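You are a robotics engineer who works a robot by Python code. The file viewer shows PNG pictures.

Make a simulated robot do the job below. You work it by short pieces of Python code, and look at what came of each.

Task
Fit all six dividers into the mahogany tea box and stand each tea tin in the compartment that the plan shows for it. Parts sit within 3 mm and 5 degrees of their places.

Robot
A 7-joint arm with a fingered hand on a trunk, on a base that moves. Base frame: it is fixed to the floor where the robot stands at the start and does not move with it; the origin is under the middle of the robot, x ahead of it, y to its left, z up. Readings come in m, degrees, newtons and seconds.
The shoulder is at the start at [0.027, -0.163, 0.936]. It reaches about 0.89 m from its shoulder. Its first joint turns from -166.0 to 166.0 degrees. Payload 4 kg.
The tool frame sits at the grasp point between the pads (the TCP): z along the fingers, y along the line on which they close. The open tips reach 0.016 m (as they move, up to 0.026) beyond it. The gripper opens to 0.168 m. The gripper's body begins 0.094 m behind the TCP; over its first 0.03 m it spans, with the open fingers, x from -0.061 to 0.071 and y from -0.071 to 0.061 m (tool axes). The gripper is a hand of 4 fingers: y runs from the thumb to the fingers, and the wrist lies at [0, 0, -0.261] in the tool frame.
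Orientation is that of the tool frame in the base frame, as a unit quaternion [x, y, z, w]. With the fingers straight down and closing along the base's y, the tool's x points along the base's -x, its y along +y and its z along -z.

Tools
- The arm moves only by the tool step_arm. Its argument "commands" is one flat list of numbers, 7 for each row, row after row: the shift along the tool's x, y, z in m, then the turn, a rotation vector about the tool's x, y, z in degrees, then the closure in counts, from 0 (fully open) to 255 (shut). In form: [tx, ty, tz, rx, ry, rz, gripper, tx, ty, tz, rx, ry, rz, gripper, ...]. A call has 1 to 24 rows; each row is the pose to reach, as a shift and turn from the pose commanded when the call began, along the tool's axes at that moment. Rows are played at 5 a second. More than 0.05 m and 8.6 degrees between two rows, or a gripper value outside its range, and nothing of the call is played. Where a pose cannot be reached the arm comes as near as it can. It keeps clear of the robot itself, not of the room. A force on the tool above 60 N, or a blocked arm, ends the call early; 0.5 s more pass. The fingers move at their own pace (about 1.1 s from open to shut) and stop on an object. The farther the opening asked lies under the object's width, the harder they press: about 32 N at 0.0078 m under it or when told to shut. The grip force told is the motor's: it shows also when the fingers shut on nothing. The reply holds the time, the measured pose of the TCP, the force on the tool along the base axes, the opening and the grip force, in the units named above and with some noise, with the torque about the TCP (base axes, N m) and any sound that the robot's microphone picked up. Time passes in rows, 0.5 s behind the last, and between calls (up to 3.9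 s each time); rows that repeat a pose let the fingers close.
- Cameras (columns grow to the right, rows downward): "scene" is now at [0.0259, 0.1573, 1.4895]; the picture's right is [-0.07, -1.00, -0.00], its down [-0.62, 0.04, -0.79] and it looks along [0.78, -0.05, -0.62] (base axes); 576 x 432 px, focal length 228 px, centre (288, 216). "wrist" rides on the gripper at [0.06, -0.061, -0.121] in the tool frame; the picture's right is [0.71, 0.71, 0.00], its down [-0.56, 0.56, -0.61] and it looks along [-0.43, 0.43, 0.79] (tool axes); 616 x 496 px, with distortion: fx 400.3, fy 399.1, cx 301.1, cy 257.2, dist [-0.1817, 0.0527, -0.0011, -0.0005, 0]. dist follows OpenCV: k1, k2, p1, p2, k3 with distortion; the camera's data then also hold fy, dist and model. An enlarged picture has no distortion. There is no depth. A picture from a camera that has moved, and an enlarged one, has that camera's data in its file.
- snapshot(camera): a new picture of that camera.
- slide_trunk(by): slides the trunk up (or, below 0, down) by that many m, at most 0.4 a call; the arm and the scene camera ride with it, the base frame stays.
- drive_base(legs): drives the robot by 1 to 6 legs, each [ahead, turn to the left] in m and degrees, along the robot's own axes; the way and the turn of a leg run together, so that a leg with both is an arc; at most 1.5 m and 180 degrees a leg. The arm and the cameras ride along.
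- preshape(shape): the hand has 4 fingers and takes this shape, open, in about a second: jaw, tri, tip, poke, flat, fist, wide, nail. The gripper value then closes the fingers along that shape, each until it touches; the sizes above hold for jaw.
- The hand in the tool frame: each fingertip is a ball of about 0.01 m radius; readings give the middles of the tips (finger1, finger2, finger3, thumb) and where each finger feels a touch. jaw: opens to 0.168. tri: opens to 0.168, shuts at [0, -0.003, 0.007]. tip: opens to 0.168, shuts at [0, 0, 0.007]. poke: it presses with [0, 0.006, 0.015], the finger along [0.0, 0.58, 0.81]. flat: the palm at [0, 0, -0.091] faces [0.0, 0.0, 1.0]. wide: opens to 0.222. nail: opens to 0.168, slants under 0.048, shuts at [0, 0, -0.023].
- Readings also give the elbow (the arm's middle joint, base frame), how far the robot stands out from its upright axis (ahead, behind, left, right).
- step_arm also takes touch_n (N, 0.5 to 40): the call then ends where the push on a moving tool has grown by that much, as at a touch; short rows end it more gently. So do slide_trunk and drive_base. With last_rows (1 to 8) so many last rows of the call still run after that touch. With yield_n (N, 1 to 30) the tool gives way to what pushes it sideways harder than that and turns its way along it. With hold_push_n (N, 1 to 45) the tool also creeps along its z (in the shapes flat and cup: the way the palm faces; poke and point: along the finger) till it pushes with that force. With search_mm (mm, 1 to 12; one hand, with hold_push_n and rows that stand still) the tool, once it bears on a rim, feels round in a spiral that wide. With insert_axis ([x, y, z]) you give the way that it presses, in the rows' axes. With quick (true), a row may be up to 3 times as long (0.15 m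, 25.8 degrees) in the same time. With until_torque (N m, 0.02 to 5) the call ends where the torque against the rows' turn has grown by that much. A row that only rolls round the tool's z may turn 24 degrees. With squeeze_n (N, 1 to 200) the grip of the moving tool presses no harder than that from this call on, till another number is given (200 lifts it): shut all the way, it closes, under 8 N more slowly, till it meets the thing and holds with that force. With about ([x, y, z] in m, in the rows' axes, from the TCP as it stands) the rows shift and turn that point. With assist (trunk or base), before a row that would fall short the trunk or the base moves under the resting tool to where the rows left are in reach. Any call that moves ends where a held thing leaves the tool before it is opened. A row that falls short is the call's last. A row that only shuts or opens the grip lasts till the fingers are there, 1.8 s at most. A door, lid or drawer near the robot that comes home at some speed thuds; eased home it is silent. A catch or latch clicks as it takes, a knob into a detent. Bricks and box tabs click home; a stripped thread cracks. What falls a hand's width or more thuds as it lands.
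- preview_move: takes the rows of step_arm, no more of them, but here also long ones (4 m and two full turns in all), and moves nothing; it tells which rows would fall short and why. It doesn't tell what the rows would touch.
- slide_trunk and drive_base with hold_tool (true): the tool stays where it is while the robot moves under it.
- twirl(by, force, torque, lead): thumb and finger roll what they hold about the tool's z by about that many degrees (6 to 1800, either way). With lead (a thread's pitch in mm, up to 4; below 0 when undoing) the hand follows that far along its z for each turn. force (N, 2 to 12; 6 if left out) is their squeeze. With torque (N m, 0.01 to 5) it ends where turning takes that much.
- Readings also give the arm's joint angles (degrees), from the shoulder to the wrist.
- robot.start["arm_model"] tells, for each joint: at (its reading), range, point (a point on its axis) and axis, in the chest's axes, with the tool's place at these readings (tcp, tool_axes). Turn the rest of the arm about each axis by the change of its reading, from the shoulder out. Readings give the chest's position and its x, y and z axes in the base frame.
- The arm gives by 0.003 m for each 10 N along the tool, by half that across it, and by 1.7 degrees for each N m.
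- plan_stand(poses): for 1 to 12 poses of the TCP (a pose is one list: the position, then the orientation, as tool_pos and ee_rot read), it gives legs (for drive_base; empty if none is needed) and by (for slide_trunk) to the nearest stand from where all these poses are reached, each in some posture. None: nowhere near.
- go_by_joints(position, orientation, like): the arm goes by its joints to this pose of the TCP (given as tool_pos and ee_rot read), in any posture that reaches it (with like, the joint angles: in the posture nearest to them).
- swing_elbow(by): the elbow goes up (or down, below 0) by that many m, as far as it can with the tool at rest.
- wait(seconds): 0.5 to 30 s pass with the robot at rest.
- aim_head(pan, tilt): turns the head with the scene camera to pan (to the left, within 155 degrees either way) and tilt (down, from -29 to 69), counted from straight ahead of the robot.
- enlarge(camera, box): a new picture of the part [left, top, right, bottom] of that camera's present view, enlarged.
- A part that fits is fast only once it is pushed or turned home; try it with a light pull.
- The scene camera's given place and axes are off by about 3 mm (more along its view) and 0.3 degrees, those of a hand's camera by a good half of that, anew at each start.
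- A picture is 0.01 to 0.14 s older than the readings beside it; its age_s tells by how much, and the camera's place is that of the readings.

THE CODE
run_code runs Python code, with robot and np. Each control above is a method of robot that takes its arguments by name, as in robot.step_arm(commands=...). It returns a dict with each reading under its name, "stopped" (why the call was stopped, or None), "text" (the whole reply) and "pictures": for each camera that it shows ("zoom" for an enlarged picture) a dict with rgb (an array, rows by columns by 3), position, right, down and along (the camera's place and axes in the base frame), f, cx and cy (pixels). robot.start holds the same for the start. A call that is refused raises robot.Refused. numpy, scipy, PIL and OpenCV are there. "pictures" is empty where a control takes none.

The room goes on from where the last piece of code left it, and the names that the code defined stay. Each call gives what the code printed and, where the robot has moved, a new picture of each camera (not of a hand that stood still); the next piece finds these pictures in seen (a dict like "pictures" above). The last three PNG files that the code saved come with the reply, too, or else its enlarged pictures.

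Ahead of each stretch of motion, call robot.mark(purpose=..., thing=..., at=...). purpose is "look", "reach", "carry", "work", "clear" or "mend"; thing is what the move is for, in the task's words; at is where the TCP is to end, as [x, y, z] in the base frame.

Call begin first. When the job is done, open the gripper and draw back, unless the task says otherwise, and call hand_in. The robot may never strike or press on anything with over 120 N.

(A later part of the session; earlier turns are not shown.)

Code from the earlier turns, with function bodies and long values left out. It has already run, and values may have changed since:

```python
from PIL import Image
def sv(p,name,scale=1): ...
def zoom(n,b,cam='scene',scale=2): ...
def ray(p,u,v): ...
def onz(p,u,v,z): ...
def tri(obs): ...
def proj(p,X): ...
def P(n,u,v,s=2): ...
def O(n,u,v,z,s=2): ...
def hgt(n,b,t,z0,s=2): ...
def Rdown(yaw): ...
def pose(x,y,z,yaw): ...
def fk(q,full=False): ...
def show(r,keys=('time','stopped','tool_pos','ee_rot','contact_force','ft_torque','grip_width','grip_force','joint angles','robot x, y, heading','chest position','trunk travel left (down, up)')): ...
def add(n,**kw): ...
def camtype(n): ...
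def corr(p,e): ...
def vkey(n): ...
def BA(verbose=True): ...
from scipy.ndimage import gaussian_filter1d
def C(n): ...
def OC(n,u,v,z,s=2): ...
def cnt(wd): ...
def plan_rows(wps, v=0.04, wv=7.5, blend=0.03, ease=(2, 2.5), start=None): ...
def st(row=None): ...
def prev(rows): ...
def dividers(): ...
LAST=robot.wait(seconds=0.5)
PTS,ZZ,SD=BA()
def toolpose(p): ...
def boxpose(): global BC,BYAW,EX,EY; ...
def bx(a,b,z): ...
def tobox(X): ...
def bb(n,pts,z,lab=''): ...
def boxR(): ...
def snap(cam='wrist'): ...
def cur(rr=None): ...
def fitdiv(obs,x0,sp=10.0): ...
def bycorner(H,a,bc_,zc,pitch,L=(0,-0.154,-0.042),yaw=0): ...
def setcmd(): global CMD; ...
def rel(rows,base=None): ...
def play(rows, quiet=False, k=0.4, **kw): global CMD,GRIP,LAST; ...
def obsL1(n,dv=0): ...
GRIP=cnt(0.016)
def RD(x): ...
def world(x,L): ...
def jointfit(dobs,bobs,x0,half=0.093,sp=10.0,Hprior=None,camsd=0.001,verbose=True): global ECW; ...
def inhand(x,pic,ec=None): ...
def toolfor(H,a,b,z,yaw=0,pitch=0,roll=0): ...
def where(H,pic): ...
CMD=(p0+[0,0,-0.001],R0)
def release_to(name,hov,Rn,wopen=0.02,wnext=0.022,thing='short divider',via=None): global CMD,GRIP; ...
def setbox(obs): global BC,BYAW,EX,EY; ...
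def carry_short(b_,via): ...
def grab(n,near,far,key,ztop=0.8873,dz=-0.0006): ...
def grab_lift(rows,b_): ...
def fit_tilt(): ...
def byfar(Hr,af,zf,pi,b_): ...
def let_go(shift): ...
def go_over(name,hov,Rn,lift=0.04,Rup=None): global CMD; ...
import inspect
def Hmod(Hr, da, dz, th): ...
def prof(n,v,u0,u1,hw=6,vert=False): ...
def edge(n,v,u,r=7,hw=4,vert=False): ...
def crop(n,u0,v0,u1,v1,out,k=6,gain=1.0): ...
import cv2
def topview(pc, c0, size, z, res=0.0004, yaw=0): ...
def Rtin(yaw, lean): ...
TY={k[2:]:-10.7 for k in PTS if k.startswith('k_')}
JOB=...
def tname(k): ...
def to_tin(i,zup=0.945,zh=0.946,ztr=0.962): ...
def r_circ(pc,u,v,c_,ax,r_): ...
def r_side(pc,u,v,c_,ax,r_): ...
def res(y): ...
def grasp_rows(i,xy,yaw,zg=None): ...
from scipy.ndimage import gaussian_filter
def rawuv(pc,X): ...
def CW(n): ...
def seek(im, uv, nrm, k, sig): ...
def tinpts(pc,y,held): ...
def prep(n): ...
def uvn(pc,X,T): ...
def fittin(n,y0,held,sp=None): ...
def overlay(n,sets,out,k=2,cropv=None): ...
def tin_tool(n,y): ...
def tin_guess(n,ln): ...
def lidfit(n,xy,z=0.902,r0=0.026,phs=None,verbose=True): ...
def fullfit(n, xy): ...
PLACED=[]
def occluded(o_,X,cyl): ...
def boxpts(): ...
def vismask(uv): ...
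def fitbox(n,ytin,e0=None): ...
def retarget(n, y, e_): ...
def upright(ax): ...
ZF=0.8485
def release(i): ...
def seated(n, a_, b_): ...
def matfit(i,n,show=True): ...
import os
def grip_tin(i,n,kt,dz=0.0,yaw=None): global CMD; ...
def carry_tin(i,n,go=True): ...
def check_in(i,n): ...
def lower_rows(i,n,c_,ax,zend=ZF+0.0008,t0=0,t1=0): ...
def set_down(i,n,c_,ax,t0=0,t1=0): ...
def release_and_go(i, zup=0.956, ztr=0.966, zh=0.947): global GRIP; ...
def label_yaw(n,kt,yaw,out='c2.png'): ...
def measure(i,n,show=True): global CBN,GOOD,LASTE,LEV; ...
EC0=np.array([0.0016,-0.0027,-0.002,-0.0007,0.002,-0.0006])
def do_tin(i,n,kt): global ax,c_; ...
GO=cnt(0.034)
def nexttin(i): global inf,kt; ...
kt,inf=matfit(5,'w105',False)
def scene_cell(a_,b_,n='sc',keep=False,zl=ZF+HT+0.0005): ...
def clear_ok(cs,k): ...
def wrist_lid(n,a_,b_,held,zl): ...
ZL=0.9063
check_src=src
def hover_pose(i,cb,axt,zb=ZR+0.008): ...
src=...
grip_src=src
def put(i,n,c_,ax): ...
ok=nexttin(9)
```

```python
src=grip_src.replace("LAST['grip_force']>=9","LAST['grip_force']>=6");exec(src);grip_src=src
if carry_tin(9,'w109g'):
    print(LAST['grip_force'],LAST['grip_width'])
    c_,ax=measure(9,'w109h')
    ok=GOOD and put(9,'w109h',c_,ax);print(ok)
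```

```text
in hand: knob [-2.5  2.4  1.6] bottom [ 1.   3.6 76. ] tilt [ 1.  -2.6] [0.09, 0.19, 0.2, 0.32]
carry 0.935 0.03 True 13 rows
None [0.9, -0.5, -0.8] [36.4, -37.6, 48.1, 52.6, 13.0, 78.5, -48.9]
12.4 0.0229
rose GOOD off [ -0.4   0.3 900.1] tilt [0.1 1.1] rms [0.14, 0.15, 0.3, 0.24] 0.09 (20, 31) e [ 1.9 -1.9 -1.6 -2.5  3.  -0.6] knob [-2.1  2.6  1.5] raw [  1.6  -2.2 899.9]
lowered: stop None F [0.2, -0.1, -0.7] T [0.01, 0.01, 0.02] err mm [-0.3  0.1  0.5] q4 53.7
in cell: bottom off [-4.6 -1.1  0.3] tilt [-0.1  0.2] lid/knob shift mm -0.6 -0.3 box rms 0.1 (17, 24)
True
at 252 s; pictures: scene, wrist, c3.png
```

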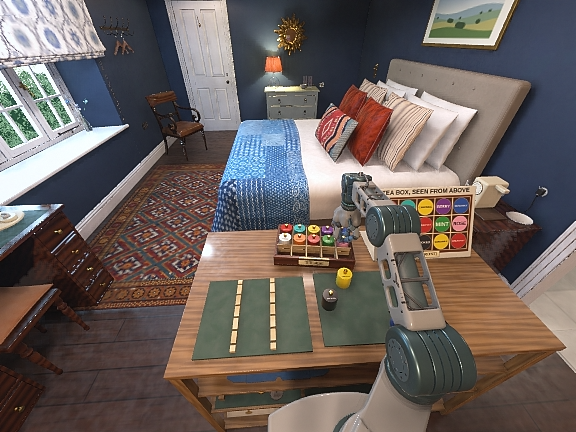

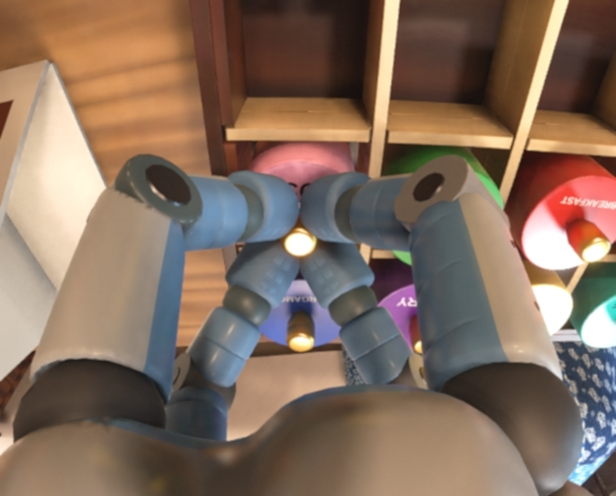

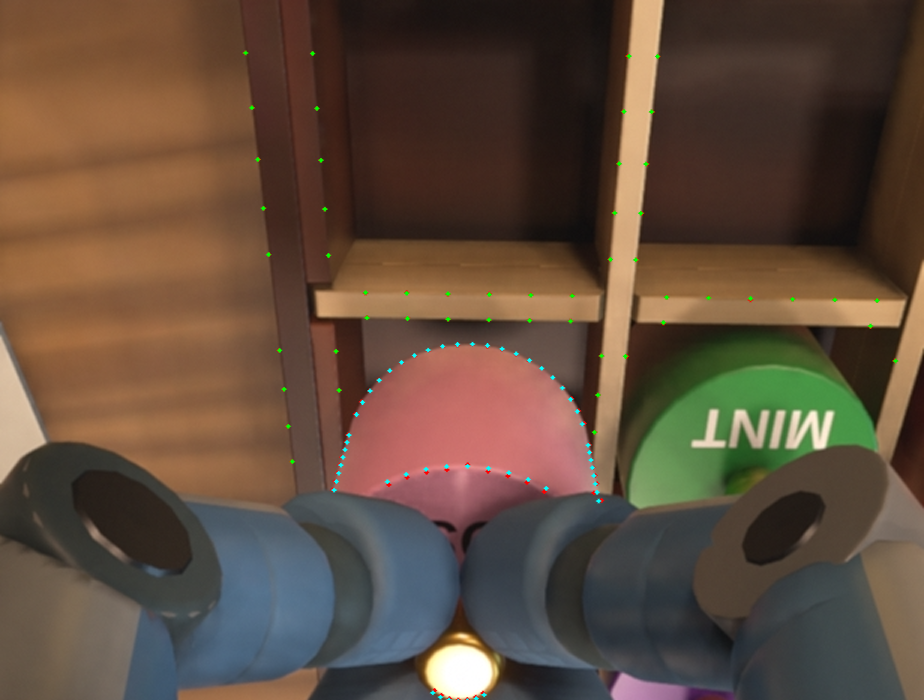

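```python
src=inspect.getsource(fitbox).replace("def fitbox(n,ytin,e0=None):","def fitbox(n,ytin,e0=None,rg=3.2):").replace("np.arange(-4,4.1,0.8)","np.arange(-rg,rg+0.1,0.8)");exec(src);fitbox_src=src
src=check_src.replace("fitbox(n,y)","fitbox(n,y,0.5*(LASTE+EC0),1.6)").replace("return abs(off[2])<4.5","return np.abs(off[:2]).max()<3 and abs(off[2])<4.5");exec(src);check_src=src
print(check_in(9,'w109j'))
y_=np.r_[bx(0,-0.122,ZF),0,0];e_,ib=fitbox('w109j',y_,0.5*(LASTE+EC0),1.6);print(e_*1000)
overlay('w109j',[(ib['ob'],(255,0,0)),(ib['uv'],(0,255,0))],'c3.png',k=1.5,cropv=(0,600,0,924))
```

```text
in cell: bottom off [ 0.4 -1.1  0.5] tilt [-0.3  0.1] lid/knob shift mm -0.6 -0.3 box rms 0.1 (17, 24)
True
[ 1.5561 -1.7477 -1.2013 -2.9445  1.7958 -0.8811]
at 252 s; pictures: c3.png
```

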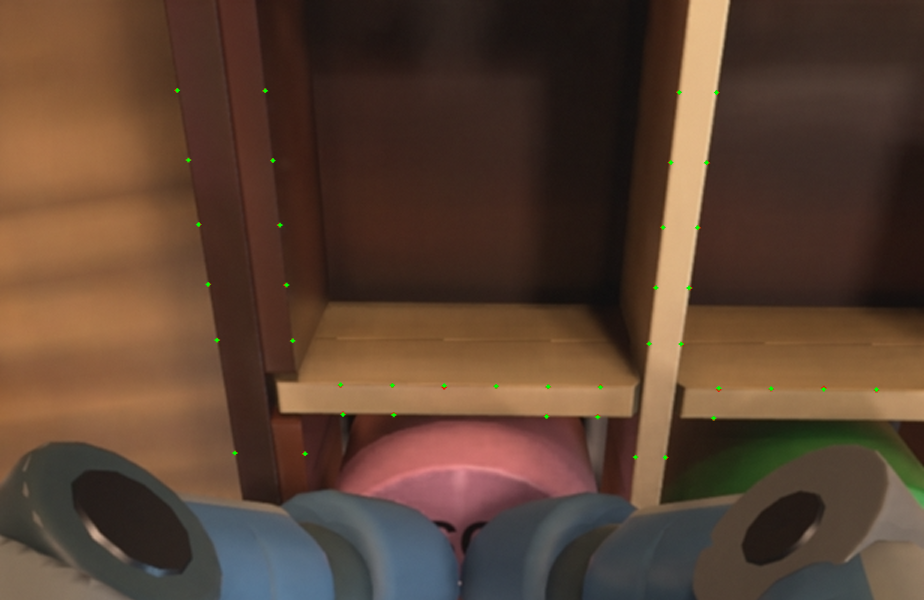

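```python
JOB[10:]=[('bf2',-0.061,-0.122,0),('cam2',-0.061,-0.061,0),('smoked',-0.061,0,0),('berg2',-0.061,0.061,0),('mint2',-0.061,0.122,0)]
def fetch(i):
    global kt,inf,c_,ax
    n='w%d'%(100+i)
    if LAST['grip_width']>0.0255: print('wide reading',LAST['grip_width']);return False
    if not release_and_go(i): return False
    for a_,b_ in CHECK: scene_cell(a_,b_,zl=ZL)
    kt,inf=matfit(i,n);label_yaw(n,kt,TY[JOB[i][0]])
    if max(inf['rms'][0],inf['rms'][1],inf['rms'][3],inf['rms'][4])>0.35 or np.linalg.norm((kt-PTS['k_'+JOB[i][0]])[:2])>0.007: print('check the fit');return False
    if not(grip_tin(i,n,kt) and carry_tin(i,n+'g')): return False
    c_,ax=measure(i,n+'h');os.remove('c1.png');return GOOD
CHECK=[(0,b_) for b_ in (0.122,0.061,0,-0.061,-0.122)]
print(fetch(10))
```

```text
t 255.9 None [0.1, -0.1, -0.6] 0.0354 []
(0, 0.122) off [-0.2  0.8] r 25.91 box shift [0.4 0.2] rms 0.3 54
(0, 0.061) off [0.4 0.1] r 25.71 box shift [0.3 0.3] rms 0.4 54
(0, 0) off [0.4 0.8] r 25.55 box shift [0.1 0.3] rms 0.48 51
(0, -0.061) off [ 0.8 -0.9] r 25.65 box shift [-0.1  0.2] rms 0.54 53
(0, -0.122) off [ 0.2 -1.1] r 25.83 box shift [-0.2  0.3] rms 0.29 59
bf2 knob [ 0.7343 -0.3614  0.9223] vs scene mm [ 1.4 -2.6] z fit 0.8474 rms [0.14, 0.06, 0.25, 0.05, 0.18]
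grip: F [0.6, -0.2, 0.0] w 0.0169 r [13.5 13.2 14.4 14.3] touch z [4.2, 4.9, 4.8, 5.1] err [-0.5  0.3 -1.2] None
in hand: knob [-1.9  1.2  1.4] bottom [-1.2  0.3 75.9] tilt [ 0.8 -0.1] [0.14, 0.1, 0.17, 0.15]
carry 0.904 0.03 False 11 rows
None [-0.2, 0.2, -0.9] [50.3, -52.6, 38.0, 69.7, 0.0, 71.7, -35.4]
bf2 GOOD off [  0.8   1.2 899.9] tilt [-0.8 -0.6] rms [0.17, 0.09, 0.1, 0.18] 0.11 (24, 18) e [ 2.  -1.8 -1.6 -2.7  2.9  0.2] knob [-2.2  1.1  1.8] raw [  2.7  -1.5 899.5]
True
at 261 s; pictures: scene, wrist, c2.png, c3.png
```

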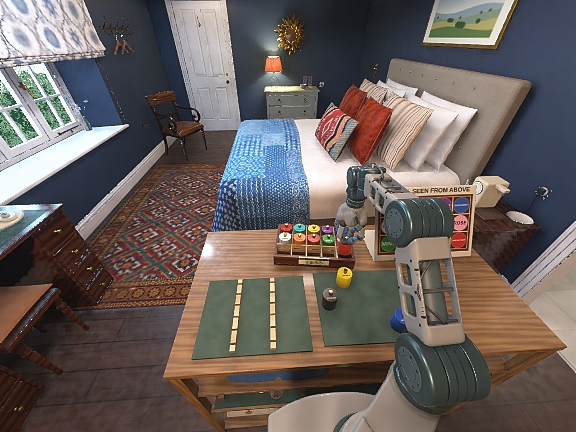

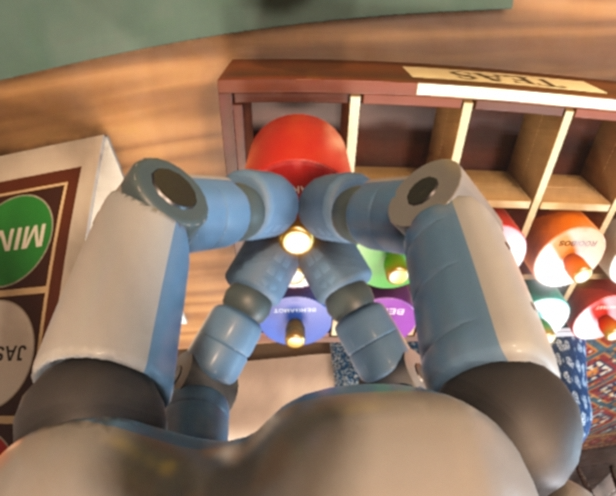

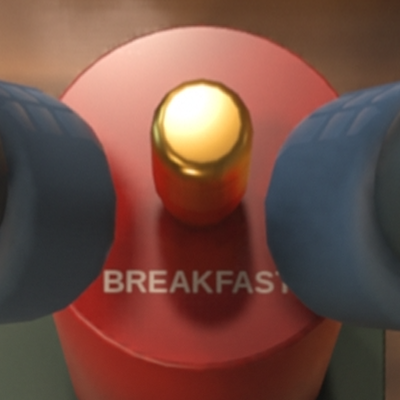

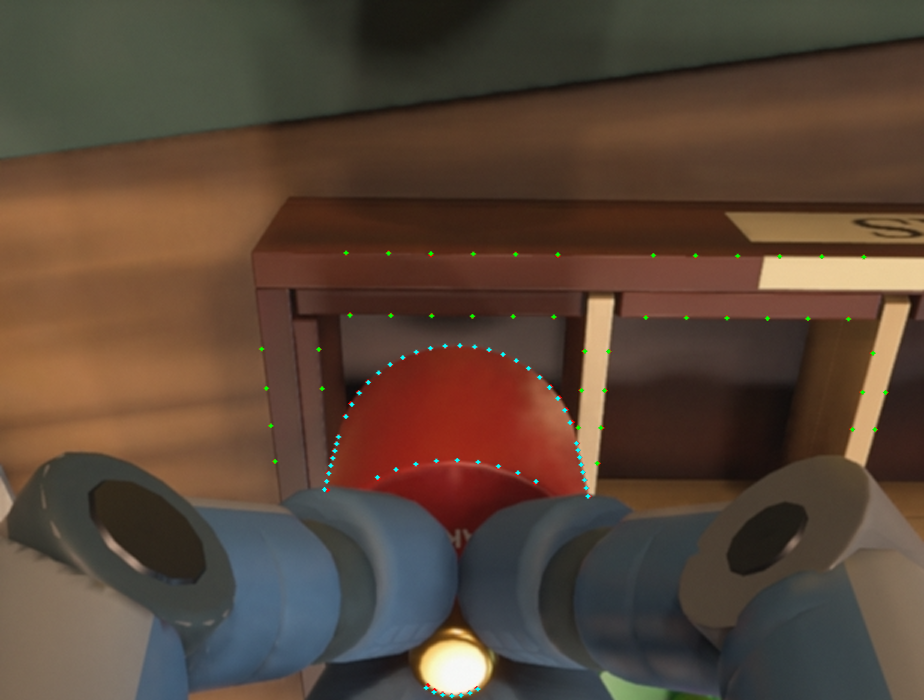

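```python
CHECK=[]
ok=put(10,'w110h',c_,ax);print(ok)
if ok: print(fetch(11))
```

```text
lowered: stop None F [0.7, 0.3, -0.1] T [0.02, -0.02, 0.0] err mm [0.8 1.3 0.1] q4 71.0
in cell: bottom off [0.5 0.  0.3] tilt [-0.5  0.1] lid/knob shift mm -0.2 -0.1 box rms 0.15 (20, 4)
True
t 267.1 None [0.8, 0.2, -0.4] 0.0345 []
cam2 knob [ 0.7756 -0.1561  0.9223] vs scene mm [ 3.  -3.1] z fit 0.8486 rms [0.07, 0.02, 0.14, 0.06, 0.06]
grip: F [0.5, 0.0, 1.2] w 0.0258 r [16.2 13.6 13.1 16.6] touch z [3.7, 2.9, 3.2, 4.1] err [ 0.6  1.1 -0.2] stopped in row 5: the held thing left the tool; the commanded pose is now the measured one
in hand: knob [-0.2  0.3  1. ] bottom [ 1.5  0.4 75.5] tilt [ 0.7 -1.2] [0.09, 0.12, 0.1, 0.14]
carry 0.904 0.03 False 8 rows
None [0.3, 0.3, -1.1] [45.3, -54.7, 39.1, 67.8, 3.8, 72.6, -31.6]
cam2 GOOD off [ -0.1  -0.1 901.1] tilt [-0.3 -0.5] rms [0.13, 0.19, 0.08, 0.14] 0.12 (32, 15) e [ 1.2 -2.1 -1.5 -2.4 -1.5 -0.8] knob [-0.5  0.3  1.6] raw [  1.9  -1.  901. ]
True
at 272 s; pictures: scene, wrist, c2.png, c3.png
```

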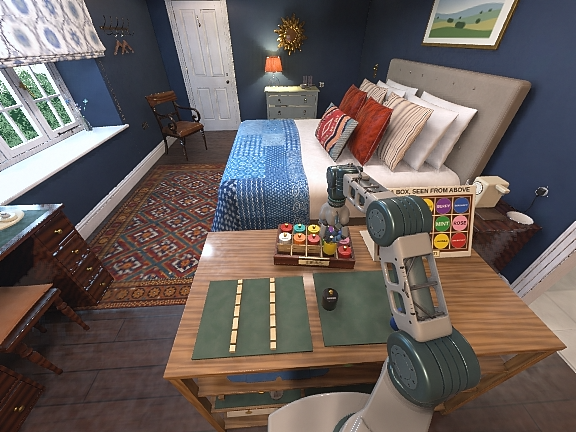

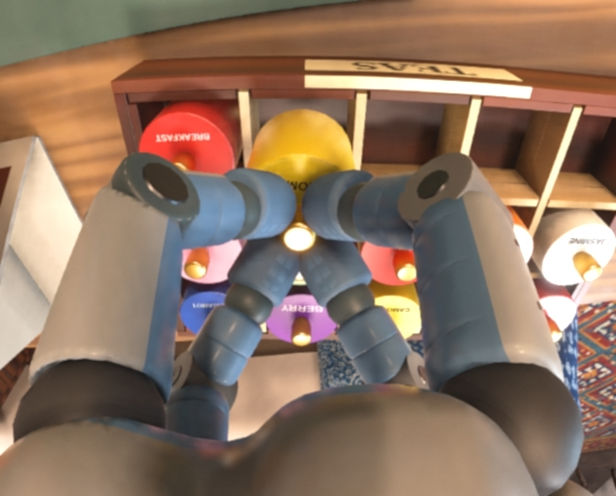

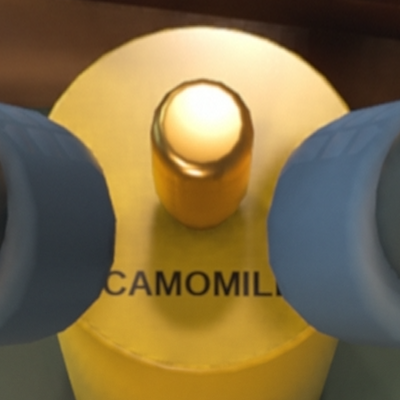

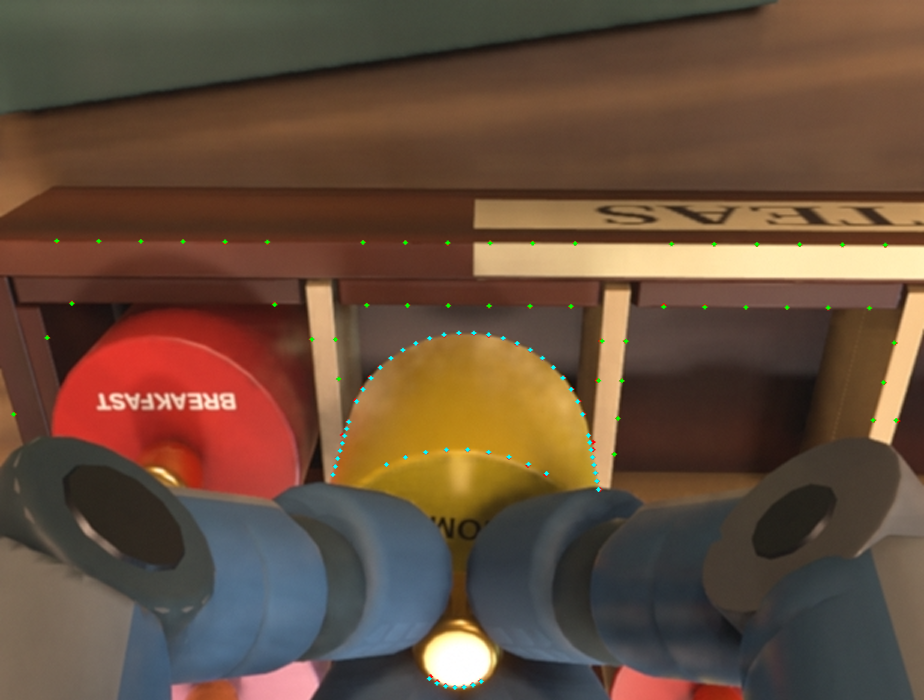

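```python
def fetch(i):
    global kt,inf,c_,ax,GO
    n='w%d'%(100+i);GO=cnt(max(0.034,LAST['grip_width']+0.0115))
    if not release_and_go(i): return False
    for a_,b_ in CHECK: scene_cell(a_,b_,zl=ZL)
    kt,inf=matfit(i,n);label_yaw(n,kt,TY[JOB[i][0]])
    if max(inf['rms'][0],inf['rms'][1],inf['rms'][3],inf['rms'][4])>0.35 or np.linalg.norm((kt-PTS['k_'+JOB[i][0]])[:2])>0.007: print('check the fit');return False
    if not(grip_tin(i,n,kt) and carry_tin(i,n+'g')): return False
    c_,ax=measure(i,n+'h');return GOOD
ok=put(11,'w111h',c_,ax);print(ok,LAST['grip_width'])
if ok: print(fetch(12))
```

```text
lowered: stop None F [0.5, 0.1, -1.8] T [-0.05, 0.0, -0.01] err mm [-0.9 -0.3  0.7] q4 70.4
in cell: bottom off [-0.8  0.1  0.1] tilt [-0.1 -0.1] lid/knob shift mm -0.2 -0.0 box rms 0.12 (25, 5)
True 0.0241
t 278.1 None [-0.2, -0.7, -0.4] 0.0358 []
smoked knob [ 0.7026 -0.0705  0.9223] vs scene mm [ 0.4 -2. ] z fit 0.8462 rms [0.09, 0.02, 0.21, 0.05, 0.11]
grip: F [0.2, 0.2, 0.2] w 0.022 r [12.4 12.9 15.1 15. ] touch z [3.4, 4.1, 3.3, 3.5] err [ 2.2 -0.8 -0.9] None
in hand: knob [-2.5  1.4  2.3] bottom [-1.9  0.5 76.8] tilt [0.8 0.1] [0.11, 0.05, 0.11, 0.11]
carry 0.904 0.03 False 11 rows
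None [0.7, 0.7, -1.1] [40.7, -55.0, 41.6, 63.7, -0.1, 74.3, -23.0]
smoked GOOD off [  0.6   0.4 900.6] tilt [ 0.3 -0. ] rms [0.12, 0.21, 0.11, 0.12] 0.18 (32, 18) e [ 1.1 -3.  -1.  -0.4  2.  -2.1] knob [-2.8  1.5  2.7] raw [  3.5  -1.1 901.7]
True
at 283 s; pictures: scene, wrist, c1.png, c2.png, c3.png
```

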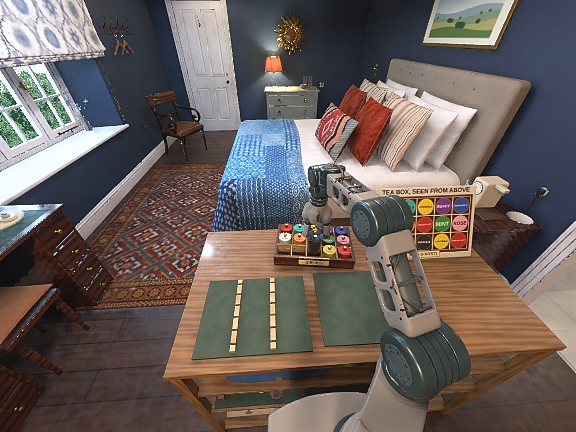

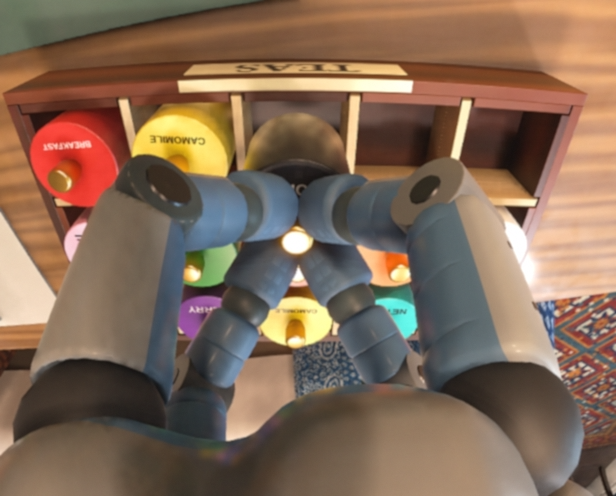

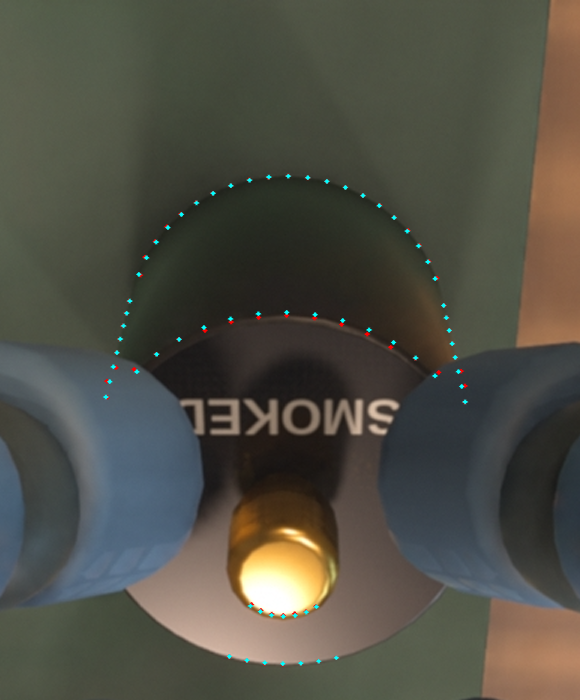

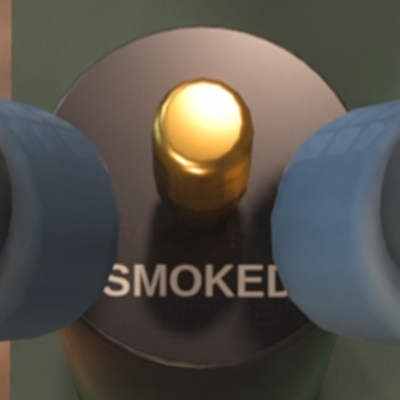

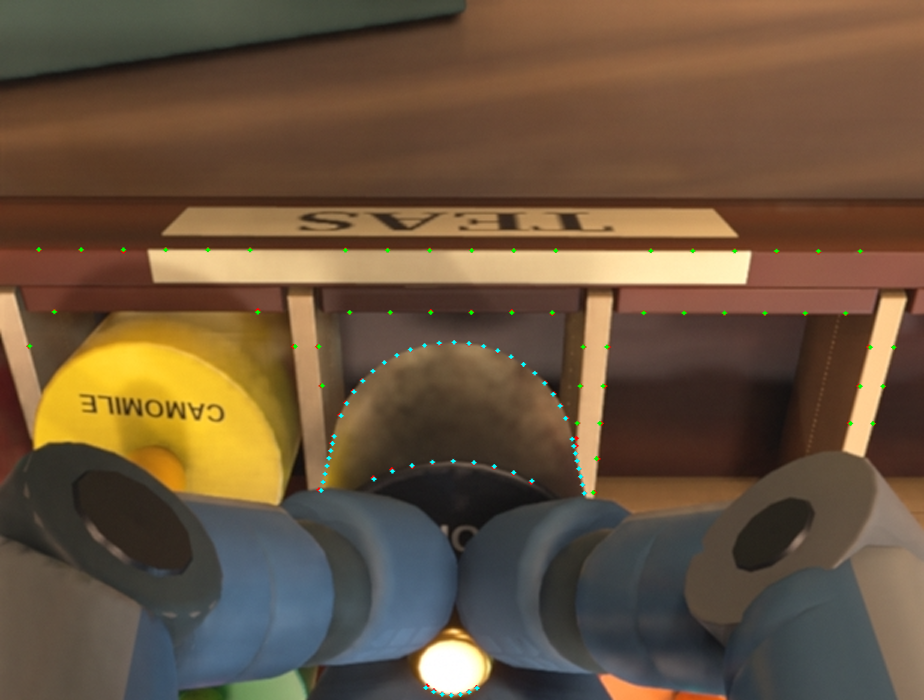

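```python
ok=put(12,'w112h',c_,ax);print(ok,LAST['grip_width'])
if ok: print(fetch(13));os.remove('c1.png')
```

```text
lowered: stop None F [0.0, 0.5, 1.2] T [0.01, 0.02, 0.02] err mm [1.7 0.4 0.1] q4 68.5
in cell: bottom off [ 0.7  0.5 -0.8] tilt [-0.4 -0.1] lid/knob shift mm -0.1 -0.2 box rms 0.1 (26, 7)
True 0.0216
t 290.4 None [0.3, 0.4, -1.0] 0.0336 []
berg2 knob [ 0.5815 -0.2604  0.9223] vs scene mm [ 2.5 -1.8] z fit 0.8463 rms [0.11, 0.04, 0.23, 0.05, 0.13]
grip: F [0.2, 0.0, -0.4] w 0.0151 r [13.4 14.1 14.5 14.6] touch z [4.5, 5.5, 4.4, 4.7] err [0.5 0.5 0.7] None
in hand: knob [-2.7  3.1  3.8] bottom [-1.1  1.9 78.3] tilt [ 1.5 -0.5] [0.09, 0.11, 0.22, 0.25]
carry 0.904 0.03 False 16 rows
None [-0.1, 0.5, -0.8] [34.8, -55.4, 43.3, 60.5, 3.0, 75.3, -20.2]
berg2 GOOD off [ -2.7   0.6 900.7] tilt [-0.1  0.3] rms [0.13, 0.17, 0.09, 0.13] 0.13 (32, 14) e [ 1.2 -2.9 -1.5 -0.5  1.6 -2.6] knob [-2.1  2.5  2.8] raw [  0.5  -0.8 901.3]
True
at 297 s; pictures: scene, wrist, c2.png, c3.png
```

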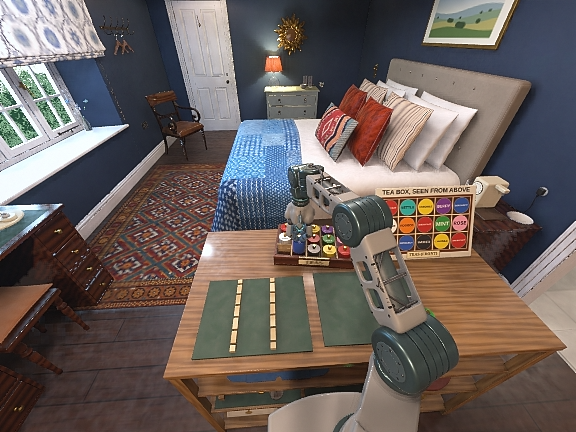

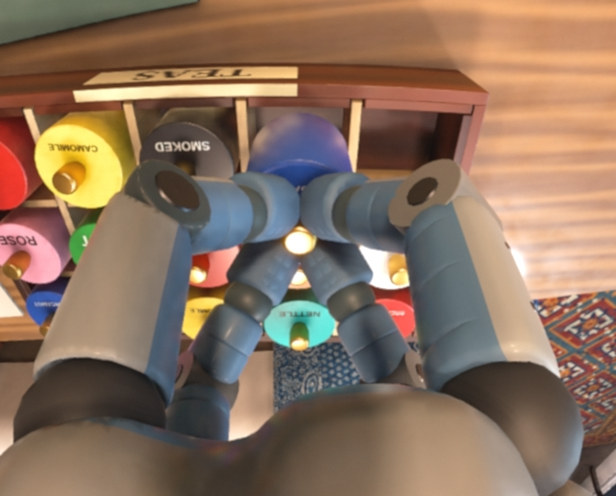

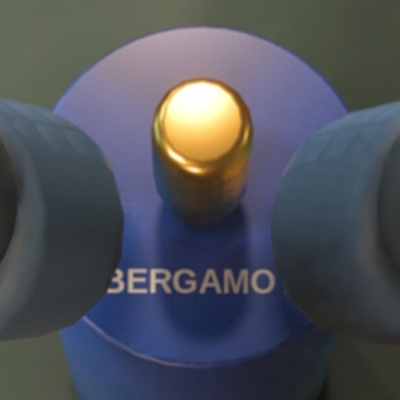

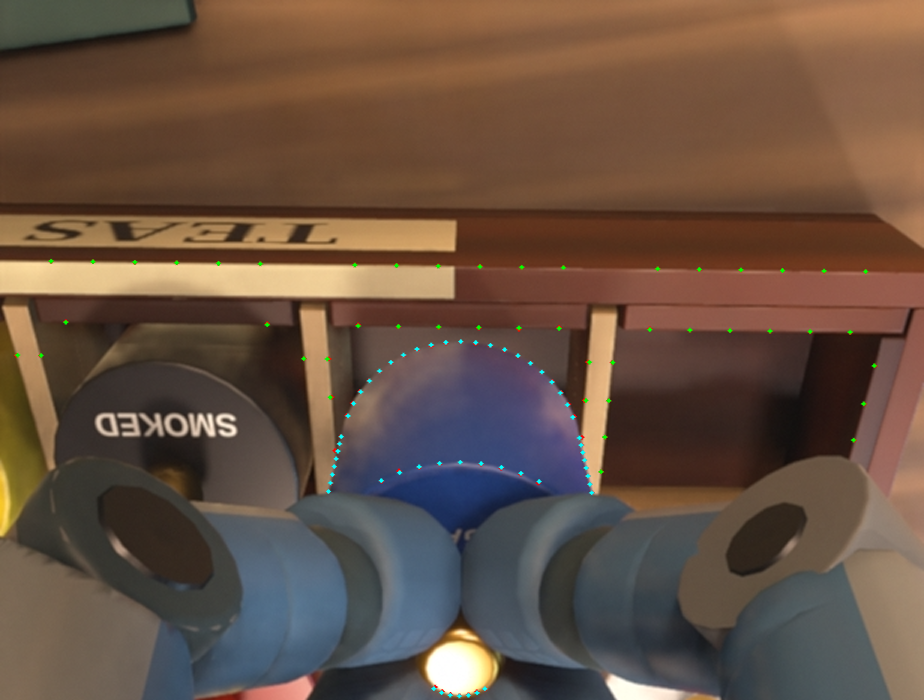

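```python
ok=put(13,'w113h',c_,ax);print(ok,LAST['grip_width'])
if ok:
    GO=cnt(max(0.034,LAST['grip_width']+0.0115))
    if release_and_go(14):
        for a_,b_ in PLACED: scene_cell(a_,b_,zl=ZL)
        zoom('s114',[272,212,362,279],'scene',2)
        kt,inf=matfit(14,'w114')
```

```text
lowered: stop None F [-0.3, 0.3, -1.0] T [0.0, -0.02, 0.01] err mm [-0.3  0.5 -0.1] q4 62.9
in cell: bottom off [-0.1 -0.2  0.6] tilt [-0.  -0.3] lid/knob shift mm -0.9 -0.3 box rms 0.11 (25, 4)
True 0.0151
t 303.9 None [0.2, -0.2, -0.5] 0.0335 []
(0.061, 0) off [ 0.3 -0.5] r 25.79 box shift [0.2 0.4] rms 0.3 9
(0.061, 0.122) off [ 0.1 -0.3] r 25.78 box shift [0.7 0.4] rms 0.38 20
(0.061, 0.061) off [1.6 1.6] r 25.75 box shift [0.7 0.4] rms 0.29 9
(0.061, -0.061) off [-0.3  0.1] r 25.78 box shift [0.1 0.4] rms 0.44 12
(0.061, -0.122) off [-1.3 -0. ] r 25.77 box shift [-0.2  0.4] rms 0.29 19
(0, 0.122) off [-0.2  0.7] r 25.91 box shift [0.5 0.5] rms 0.3 43
(0, 0.061) off [0.3 0.2] r 25.72 box shift [0.4 0.3] rms 0.43 23
(0, 0) off [-940320.8  -12315.1] r 25.9 box shift [ 5857954.1 -1890384. ] rms 0.0 10
(0, -0.061) off [-0. -0.] r 25.9 box shift [ 75806.9 -20795.3] rms 0.0 10
(0, -0.122) off [-0.  0.] r 25.9 box shift [ 4373189.1 -1409177.9] rms 0.0 24
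(-0.061, -0.122) off [-0.8 -0. ] r 25.77 box shift [-0.4  0.5] rms 0.53 24
(-0.061, -0.061) off [-0.9 -0. ] r 25.62 box shift [-0.4  0.5] rms 0.39 18
(-0.061, 0) off [0.5 0.9] r 25.21 box shift [-0.2  0.6] rms 0.56 16
(-0.061, 0.061) off [-0.6  0.3] r 25.39 box shift [0.2 0.4] rms 0.57 34
mint2 knob [ 0.565  -0.3278  0.9223] vs scene mm [-0.7 -0.3] z fit 0.8456 rms [0.1, 0.03, 0.22, 0.05, 0.16]
at 304 s; pictures: scene, wrist, s114.png, c1.png
```

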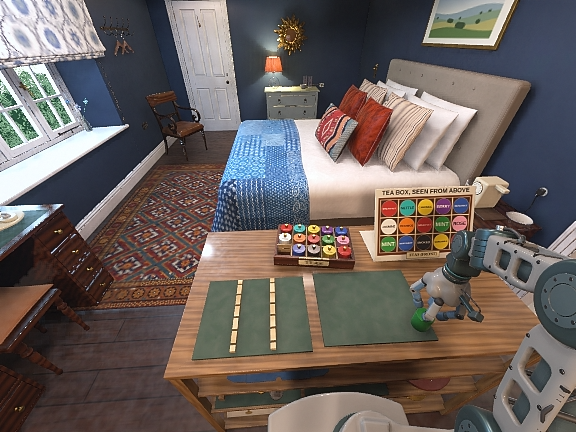

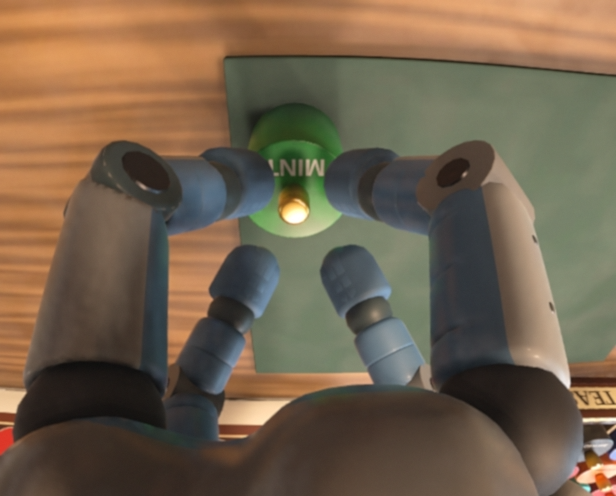

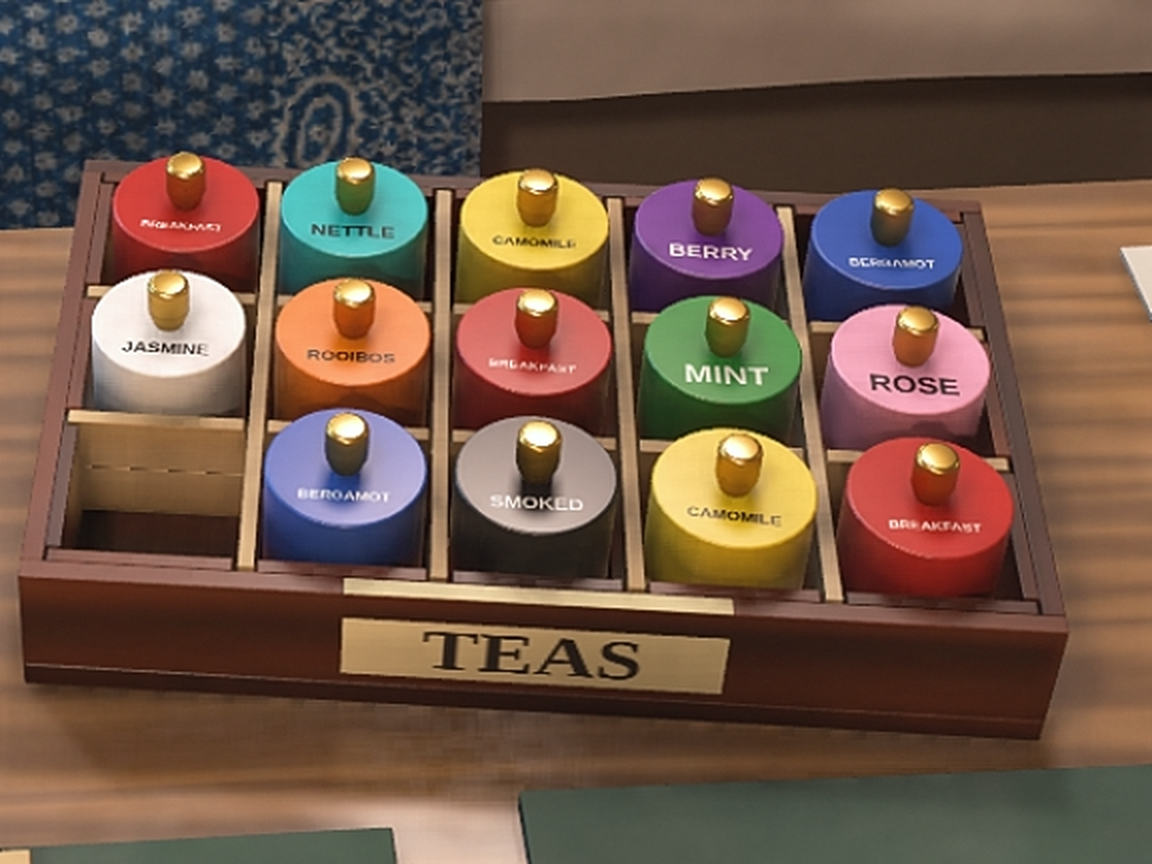

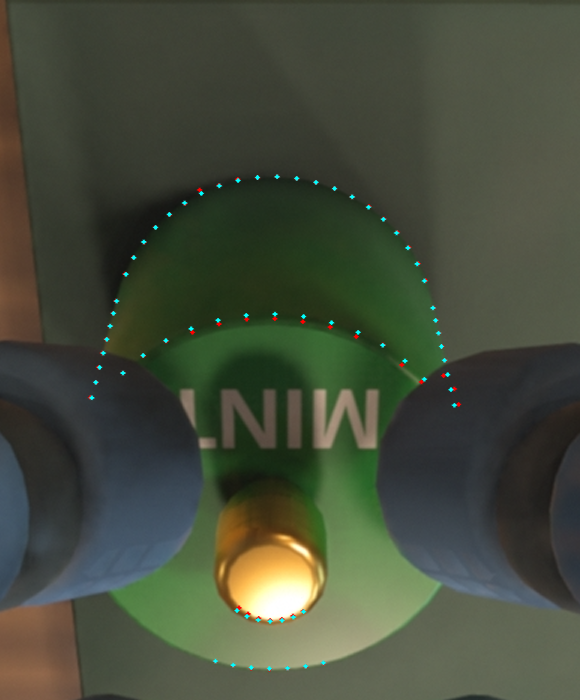

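```python
ok=do_tin(14,'w114',kt);print(ok,LAST['grip_width'])
Image.fromarray(topview(C('s114'),bx(0,0,0)[:2],(0.21,0.33),ZL,0.00027,BYAW)).save('c2.png')
```

```text
grip: F [-0.3, 0.3, 0.7] w 0.0178 r [14.6 14.4 14.  14.5] touch z [4.6, 3.6, 5.5, 5.2] err [-0.4 -2.5  0.1] None
in hand: knob [-1.3  2.4  1.3] bottom [-2.2  1.  75.8] tilt [0.6 1.2] [0.14, 0.05, 0.05, 0.08]
carry 0.904 0.06 False 20 rows
None [0.2, -0.2, -0.4] [27.6, -50.4, 48.7, 51.8, -4.6, 78.7, -10.2]
mint2 GOOD off [  0.6   0.8 899.1] tilt [ 0.2 -0.8] rms [0.15, 0.1, 0.12, 0.15] 0.16 (20, 10) e [ 1.1 -2.6 -2.2 -0.8  0.7 -1. ] knob [-1.9  2.5  1.7] raw [  3.8  -0.4 898.8]
lowered: stop None F [0.5, -0.4, -0.7] T [-0.02, 0.01, -0.03] err mm [ 0.3 -1.2 -0.5] q4 55.4
in cell: bottom off [-0.6 -0.1 -0.3] tilt [ 0.1 -0.1] lid/knob shift mm -0.2 -0.2 box rms 0.16 (17, 4)
True 0.0173
at 314 s; pictures: scene, wrist, c3.png, c2.png
```

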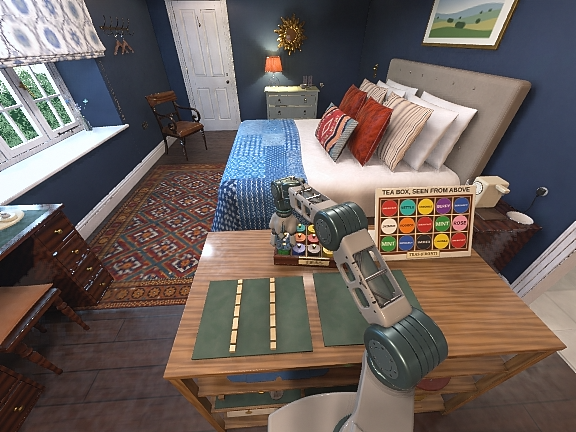

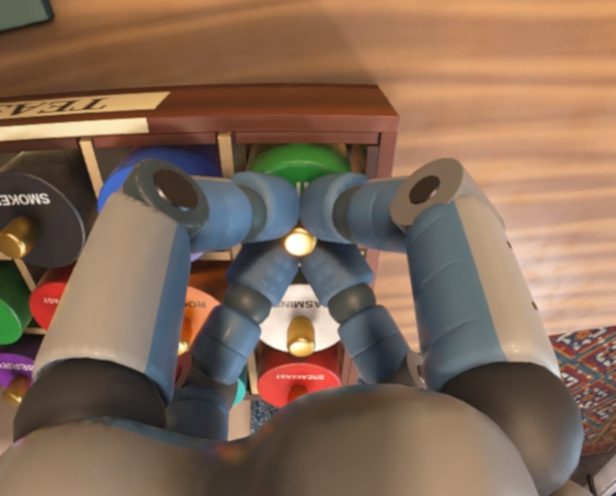

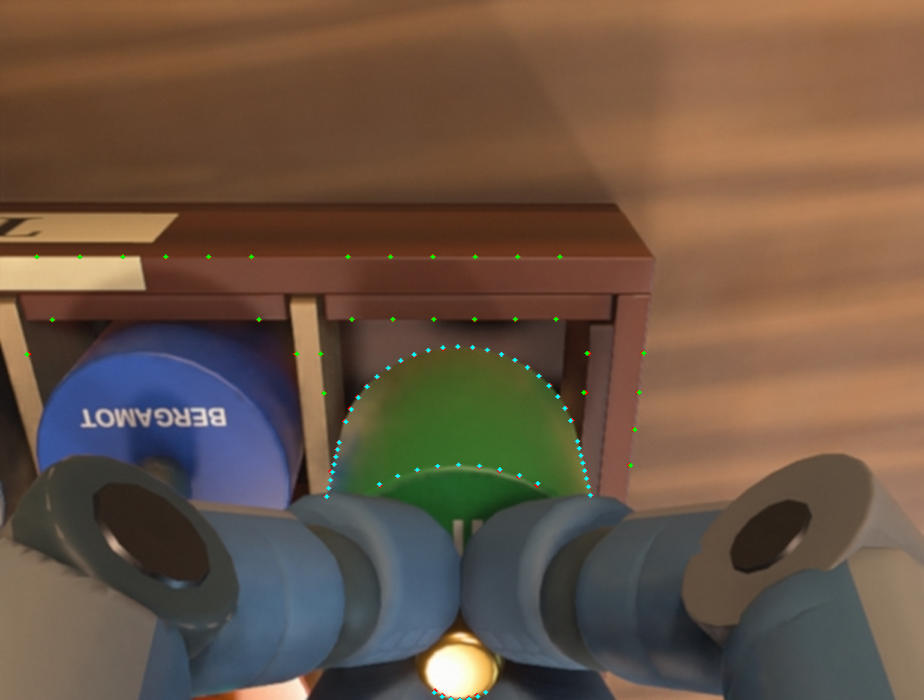

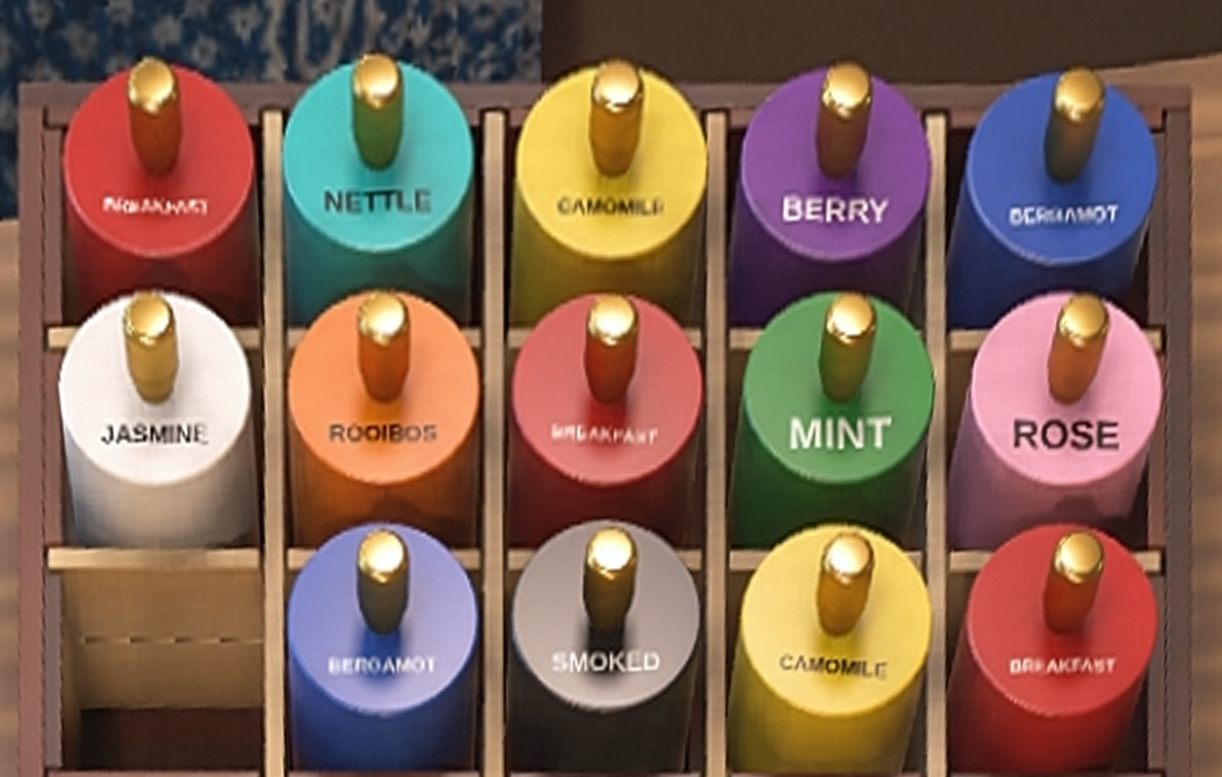

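```python
PLs=list(PLACED);PLACED[:]=[p_ for p_ in PLs if p_ not in [(-0.061,0),(-0.061,0.061)]]
e_,ib=fitbox('w112h',np.r_[bx(-0.061,0,0.9),0,0]);PLACED[:]=PLs
tv=topview(corr(C('w112h'),e_),bx(-0.061-0.012,-0.061,0)[:2],(0.022,0.044),ZL,0.00005,BYAW);Image.fromarray(tv).save('c1.png')
def text_angle(tv,box,dark=True):
    g_=gaussian_filter(tv.astype(float).mean(2),1);g_=np.abs(g_-cv2.medianBlur(g_.astype(np.uint8),101));g_=g_[box[1]:box[3],box[0]:box[2]];g_=np.clip(g_-0.3*g_.max(),0,None)
    vv,uu=np.nonzero(g_);w_=g_[vv,uu];best=[]
    for an in np.arange(-10,10,0.1):
        hh=np.histogram(vv*np.cos(np.radians(an))-(uu-uu.mean())*np.sin(np.radians(an)),bins=np.arange(-100,500,1.0),weights=w_)[0];hh=gaussian_filter1d(hh,2);best.append((np.diff(hh)**2).sum())
    return np.arange(-10,10,0.1)[np.argmax(best)]
print(text_angle(tv,(110,130,770,370)))
```

```text
4.599999999999948
at 314 s; pictures: c1.png
```

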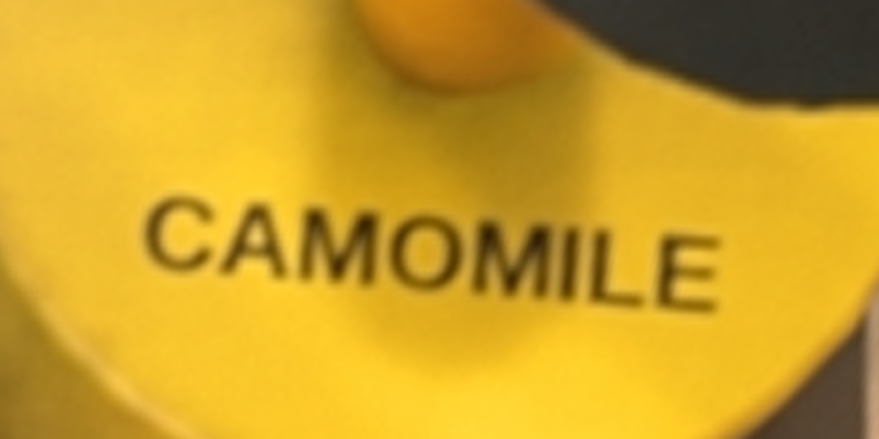

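```python
p0,R0=CMD;GO=cnt(0.034);end=np.array([0.70,-0.16,1.02])
op=[(p0,R0,GO),(p0+[0,0,0.001],R0,GO),(p0+[0,0,0.004],R0,GO)];g0=GRIP;GRIP=GO
p2=np.r_[p0[:2],0.965]
rows=op+plan_rows([(p2,R0,GO,0.018),(np.r_[(p2+0.2*(end-p2))[:2],0.995],R0,GO),(end,R0,0)],start=(op[-1][0],R0),v=0.04,blend=0.015);GRIP=g0
if 'every row' in prev(rows):
    robot.mark(purpose='clear',thing='mint tin',at=list(end))
    play(rows);PLACED.append((-0.061,0.122))
zoom('s120',[272,212,362,279],'scene',2);zoom('s120p',[370,180,480,265],'scene',1.5)
```

```text
15 rows: every row is in reach
fingertips at the last pose, as now bent (base frame): [[0.694, -0.148, 1.016], [0.712, -0.154, 1.016], [0.706, -0.172, 1.016], [0.687, -0.166, 1.015]]
t=318.1 stop=None p=[ 0.6997 -0.1614  1.0199] F=[-0.5, 0.1, -0.3] T=[0.0, 0.01, 0.0] w=0.1655 gf=0.1 q=[71.8, -80.7, 8.4, 104.0, -0.9, 67.1, -27.9] chest z=1.1034 err mm=[-0.256  -1.3848 -0.1294] deg=[ 0.048  -0.0741 -0.0529]
    fingertips: [[0.0911, -0.0001, 0.0067], [-0.0003, 0.0903, 0.0071], [-0.0907, -0.0001, 0.0066], [0.0003, -0.0904, 0.0074]] | joints allow a turn about the tool's z of: [200.0, -140.0]
at 318 s; pictures: scene, wrist, s120.png, s120p.png
```

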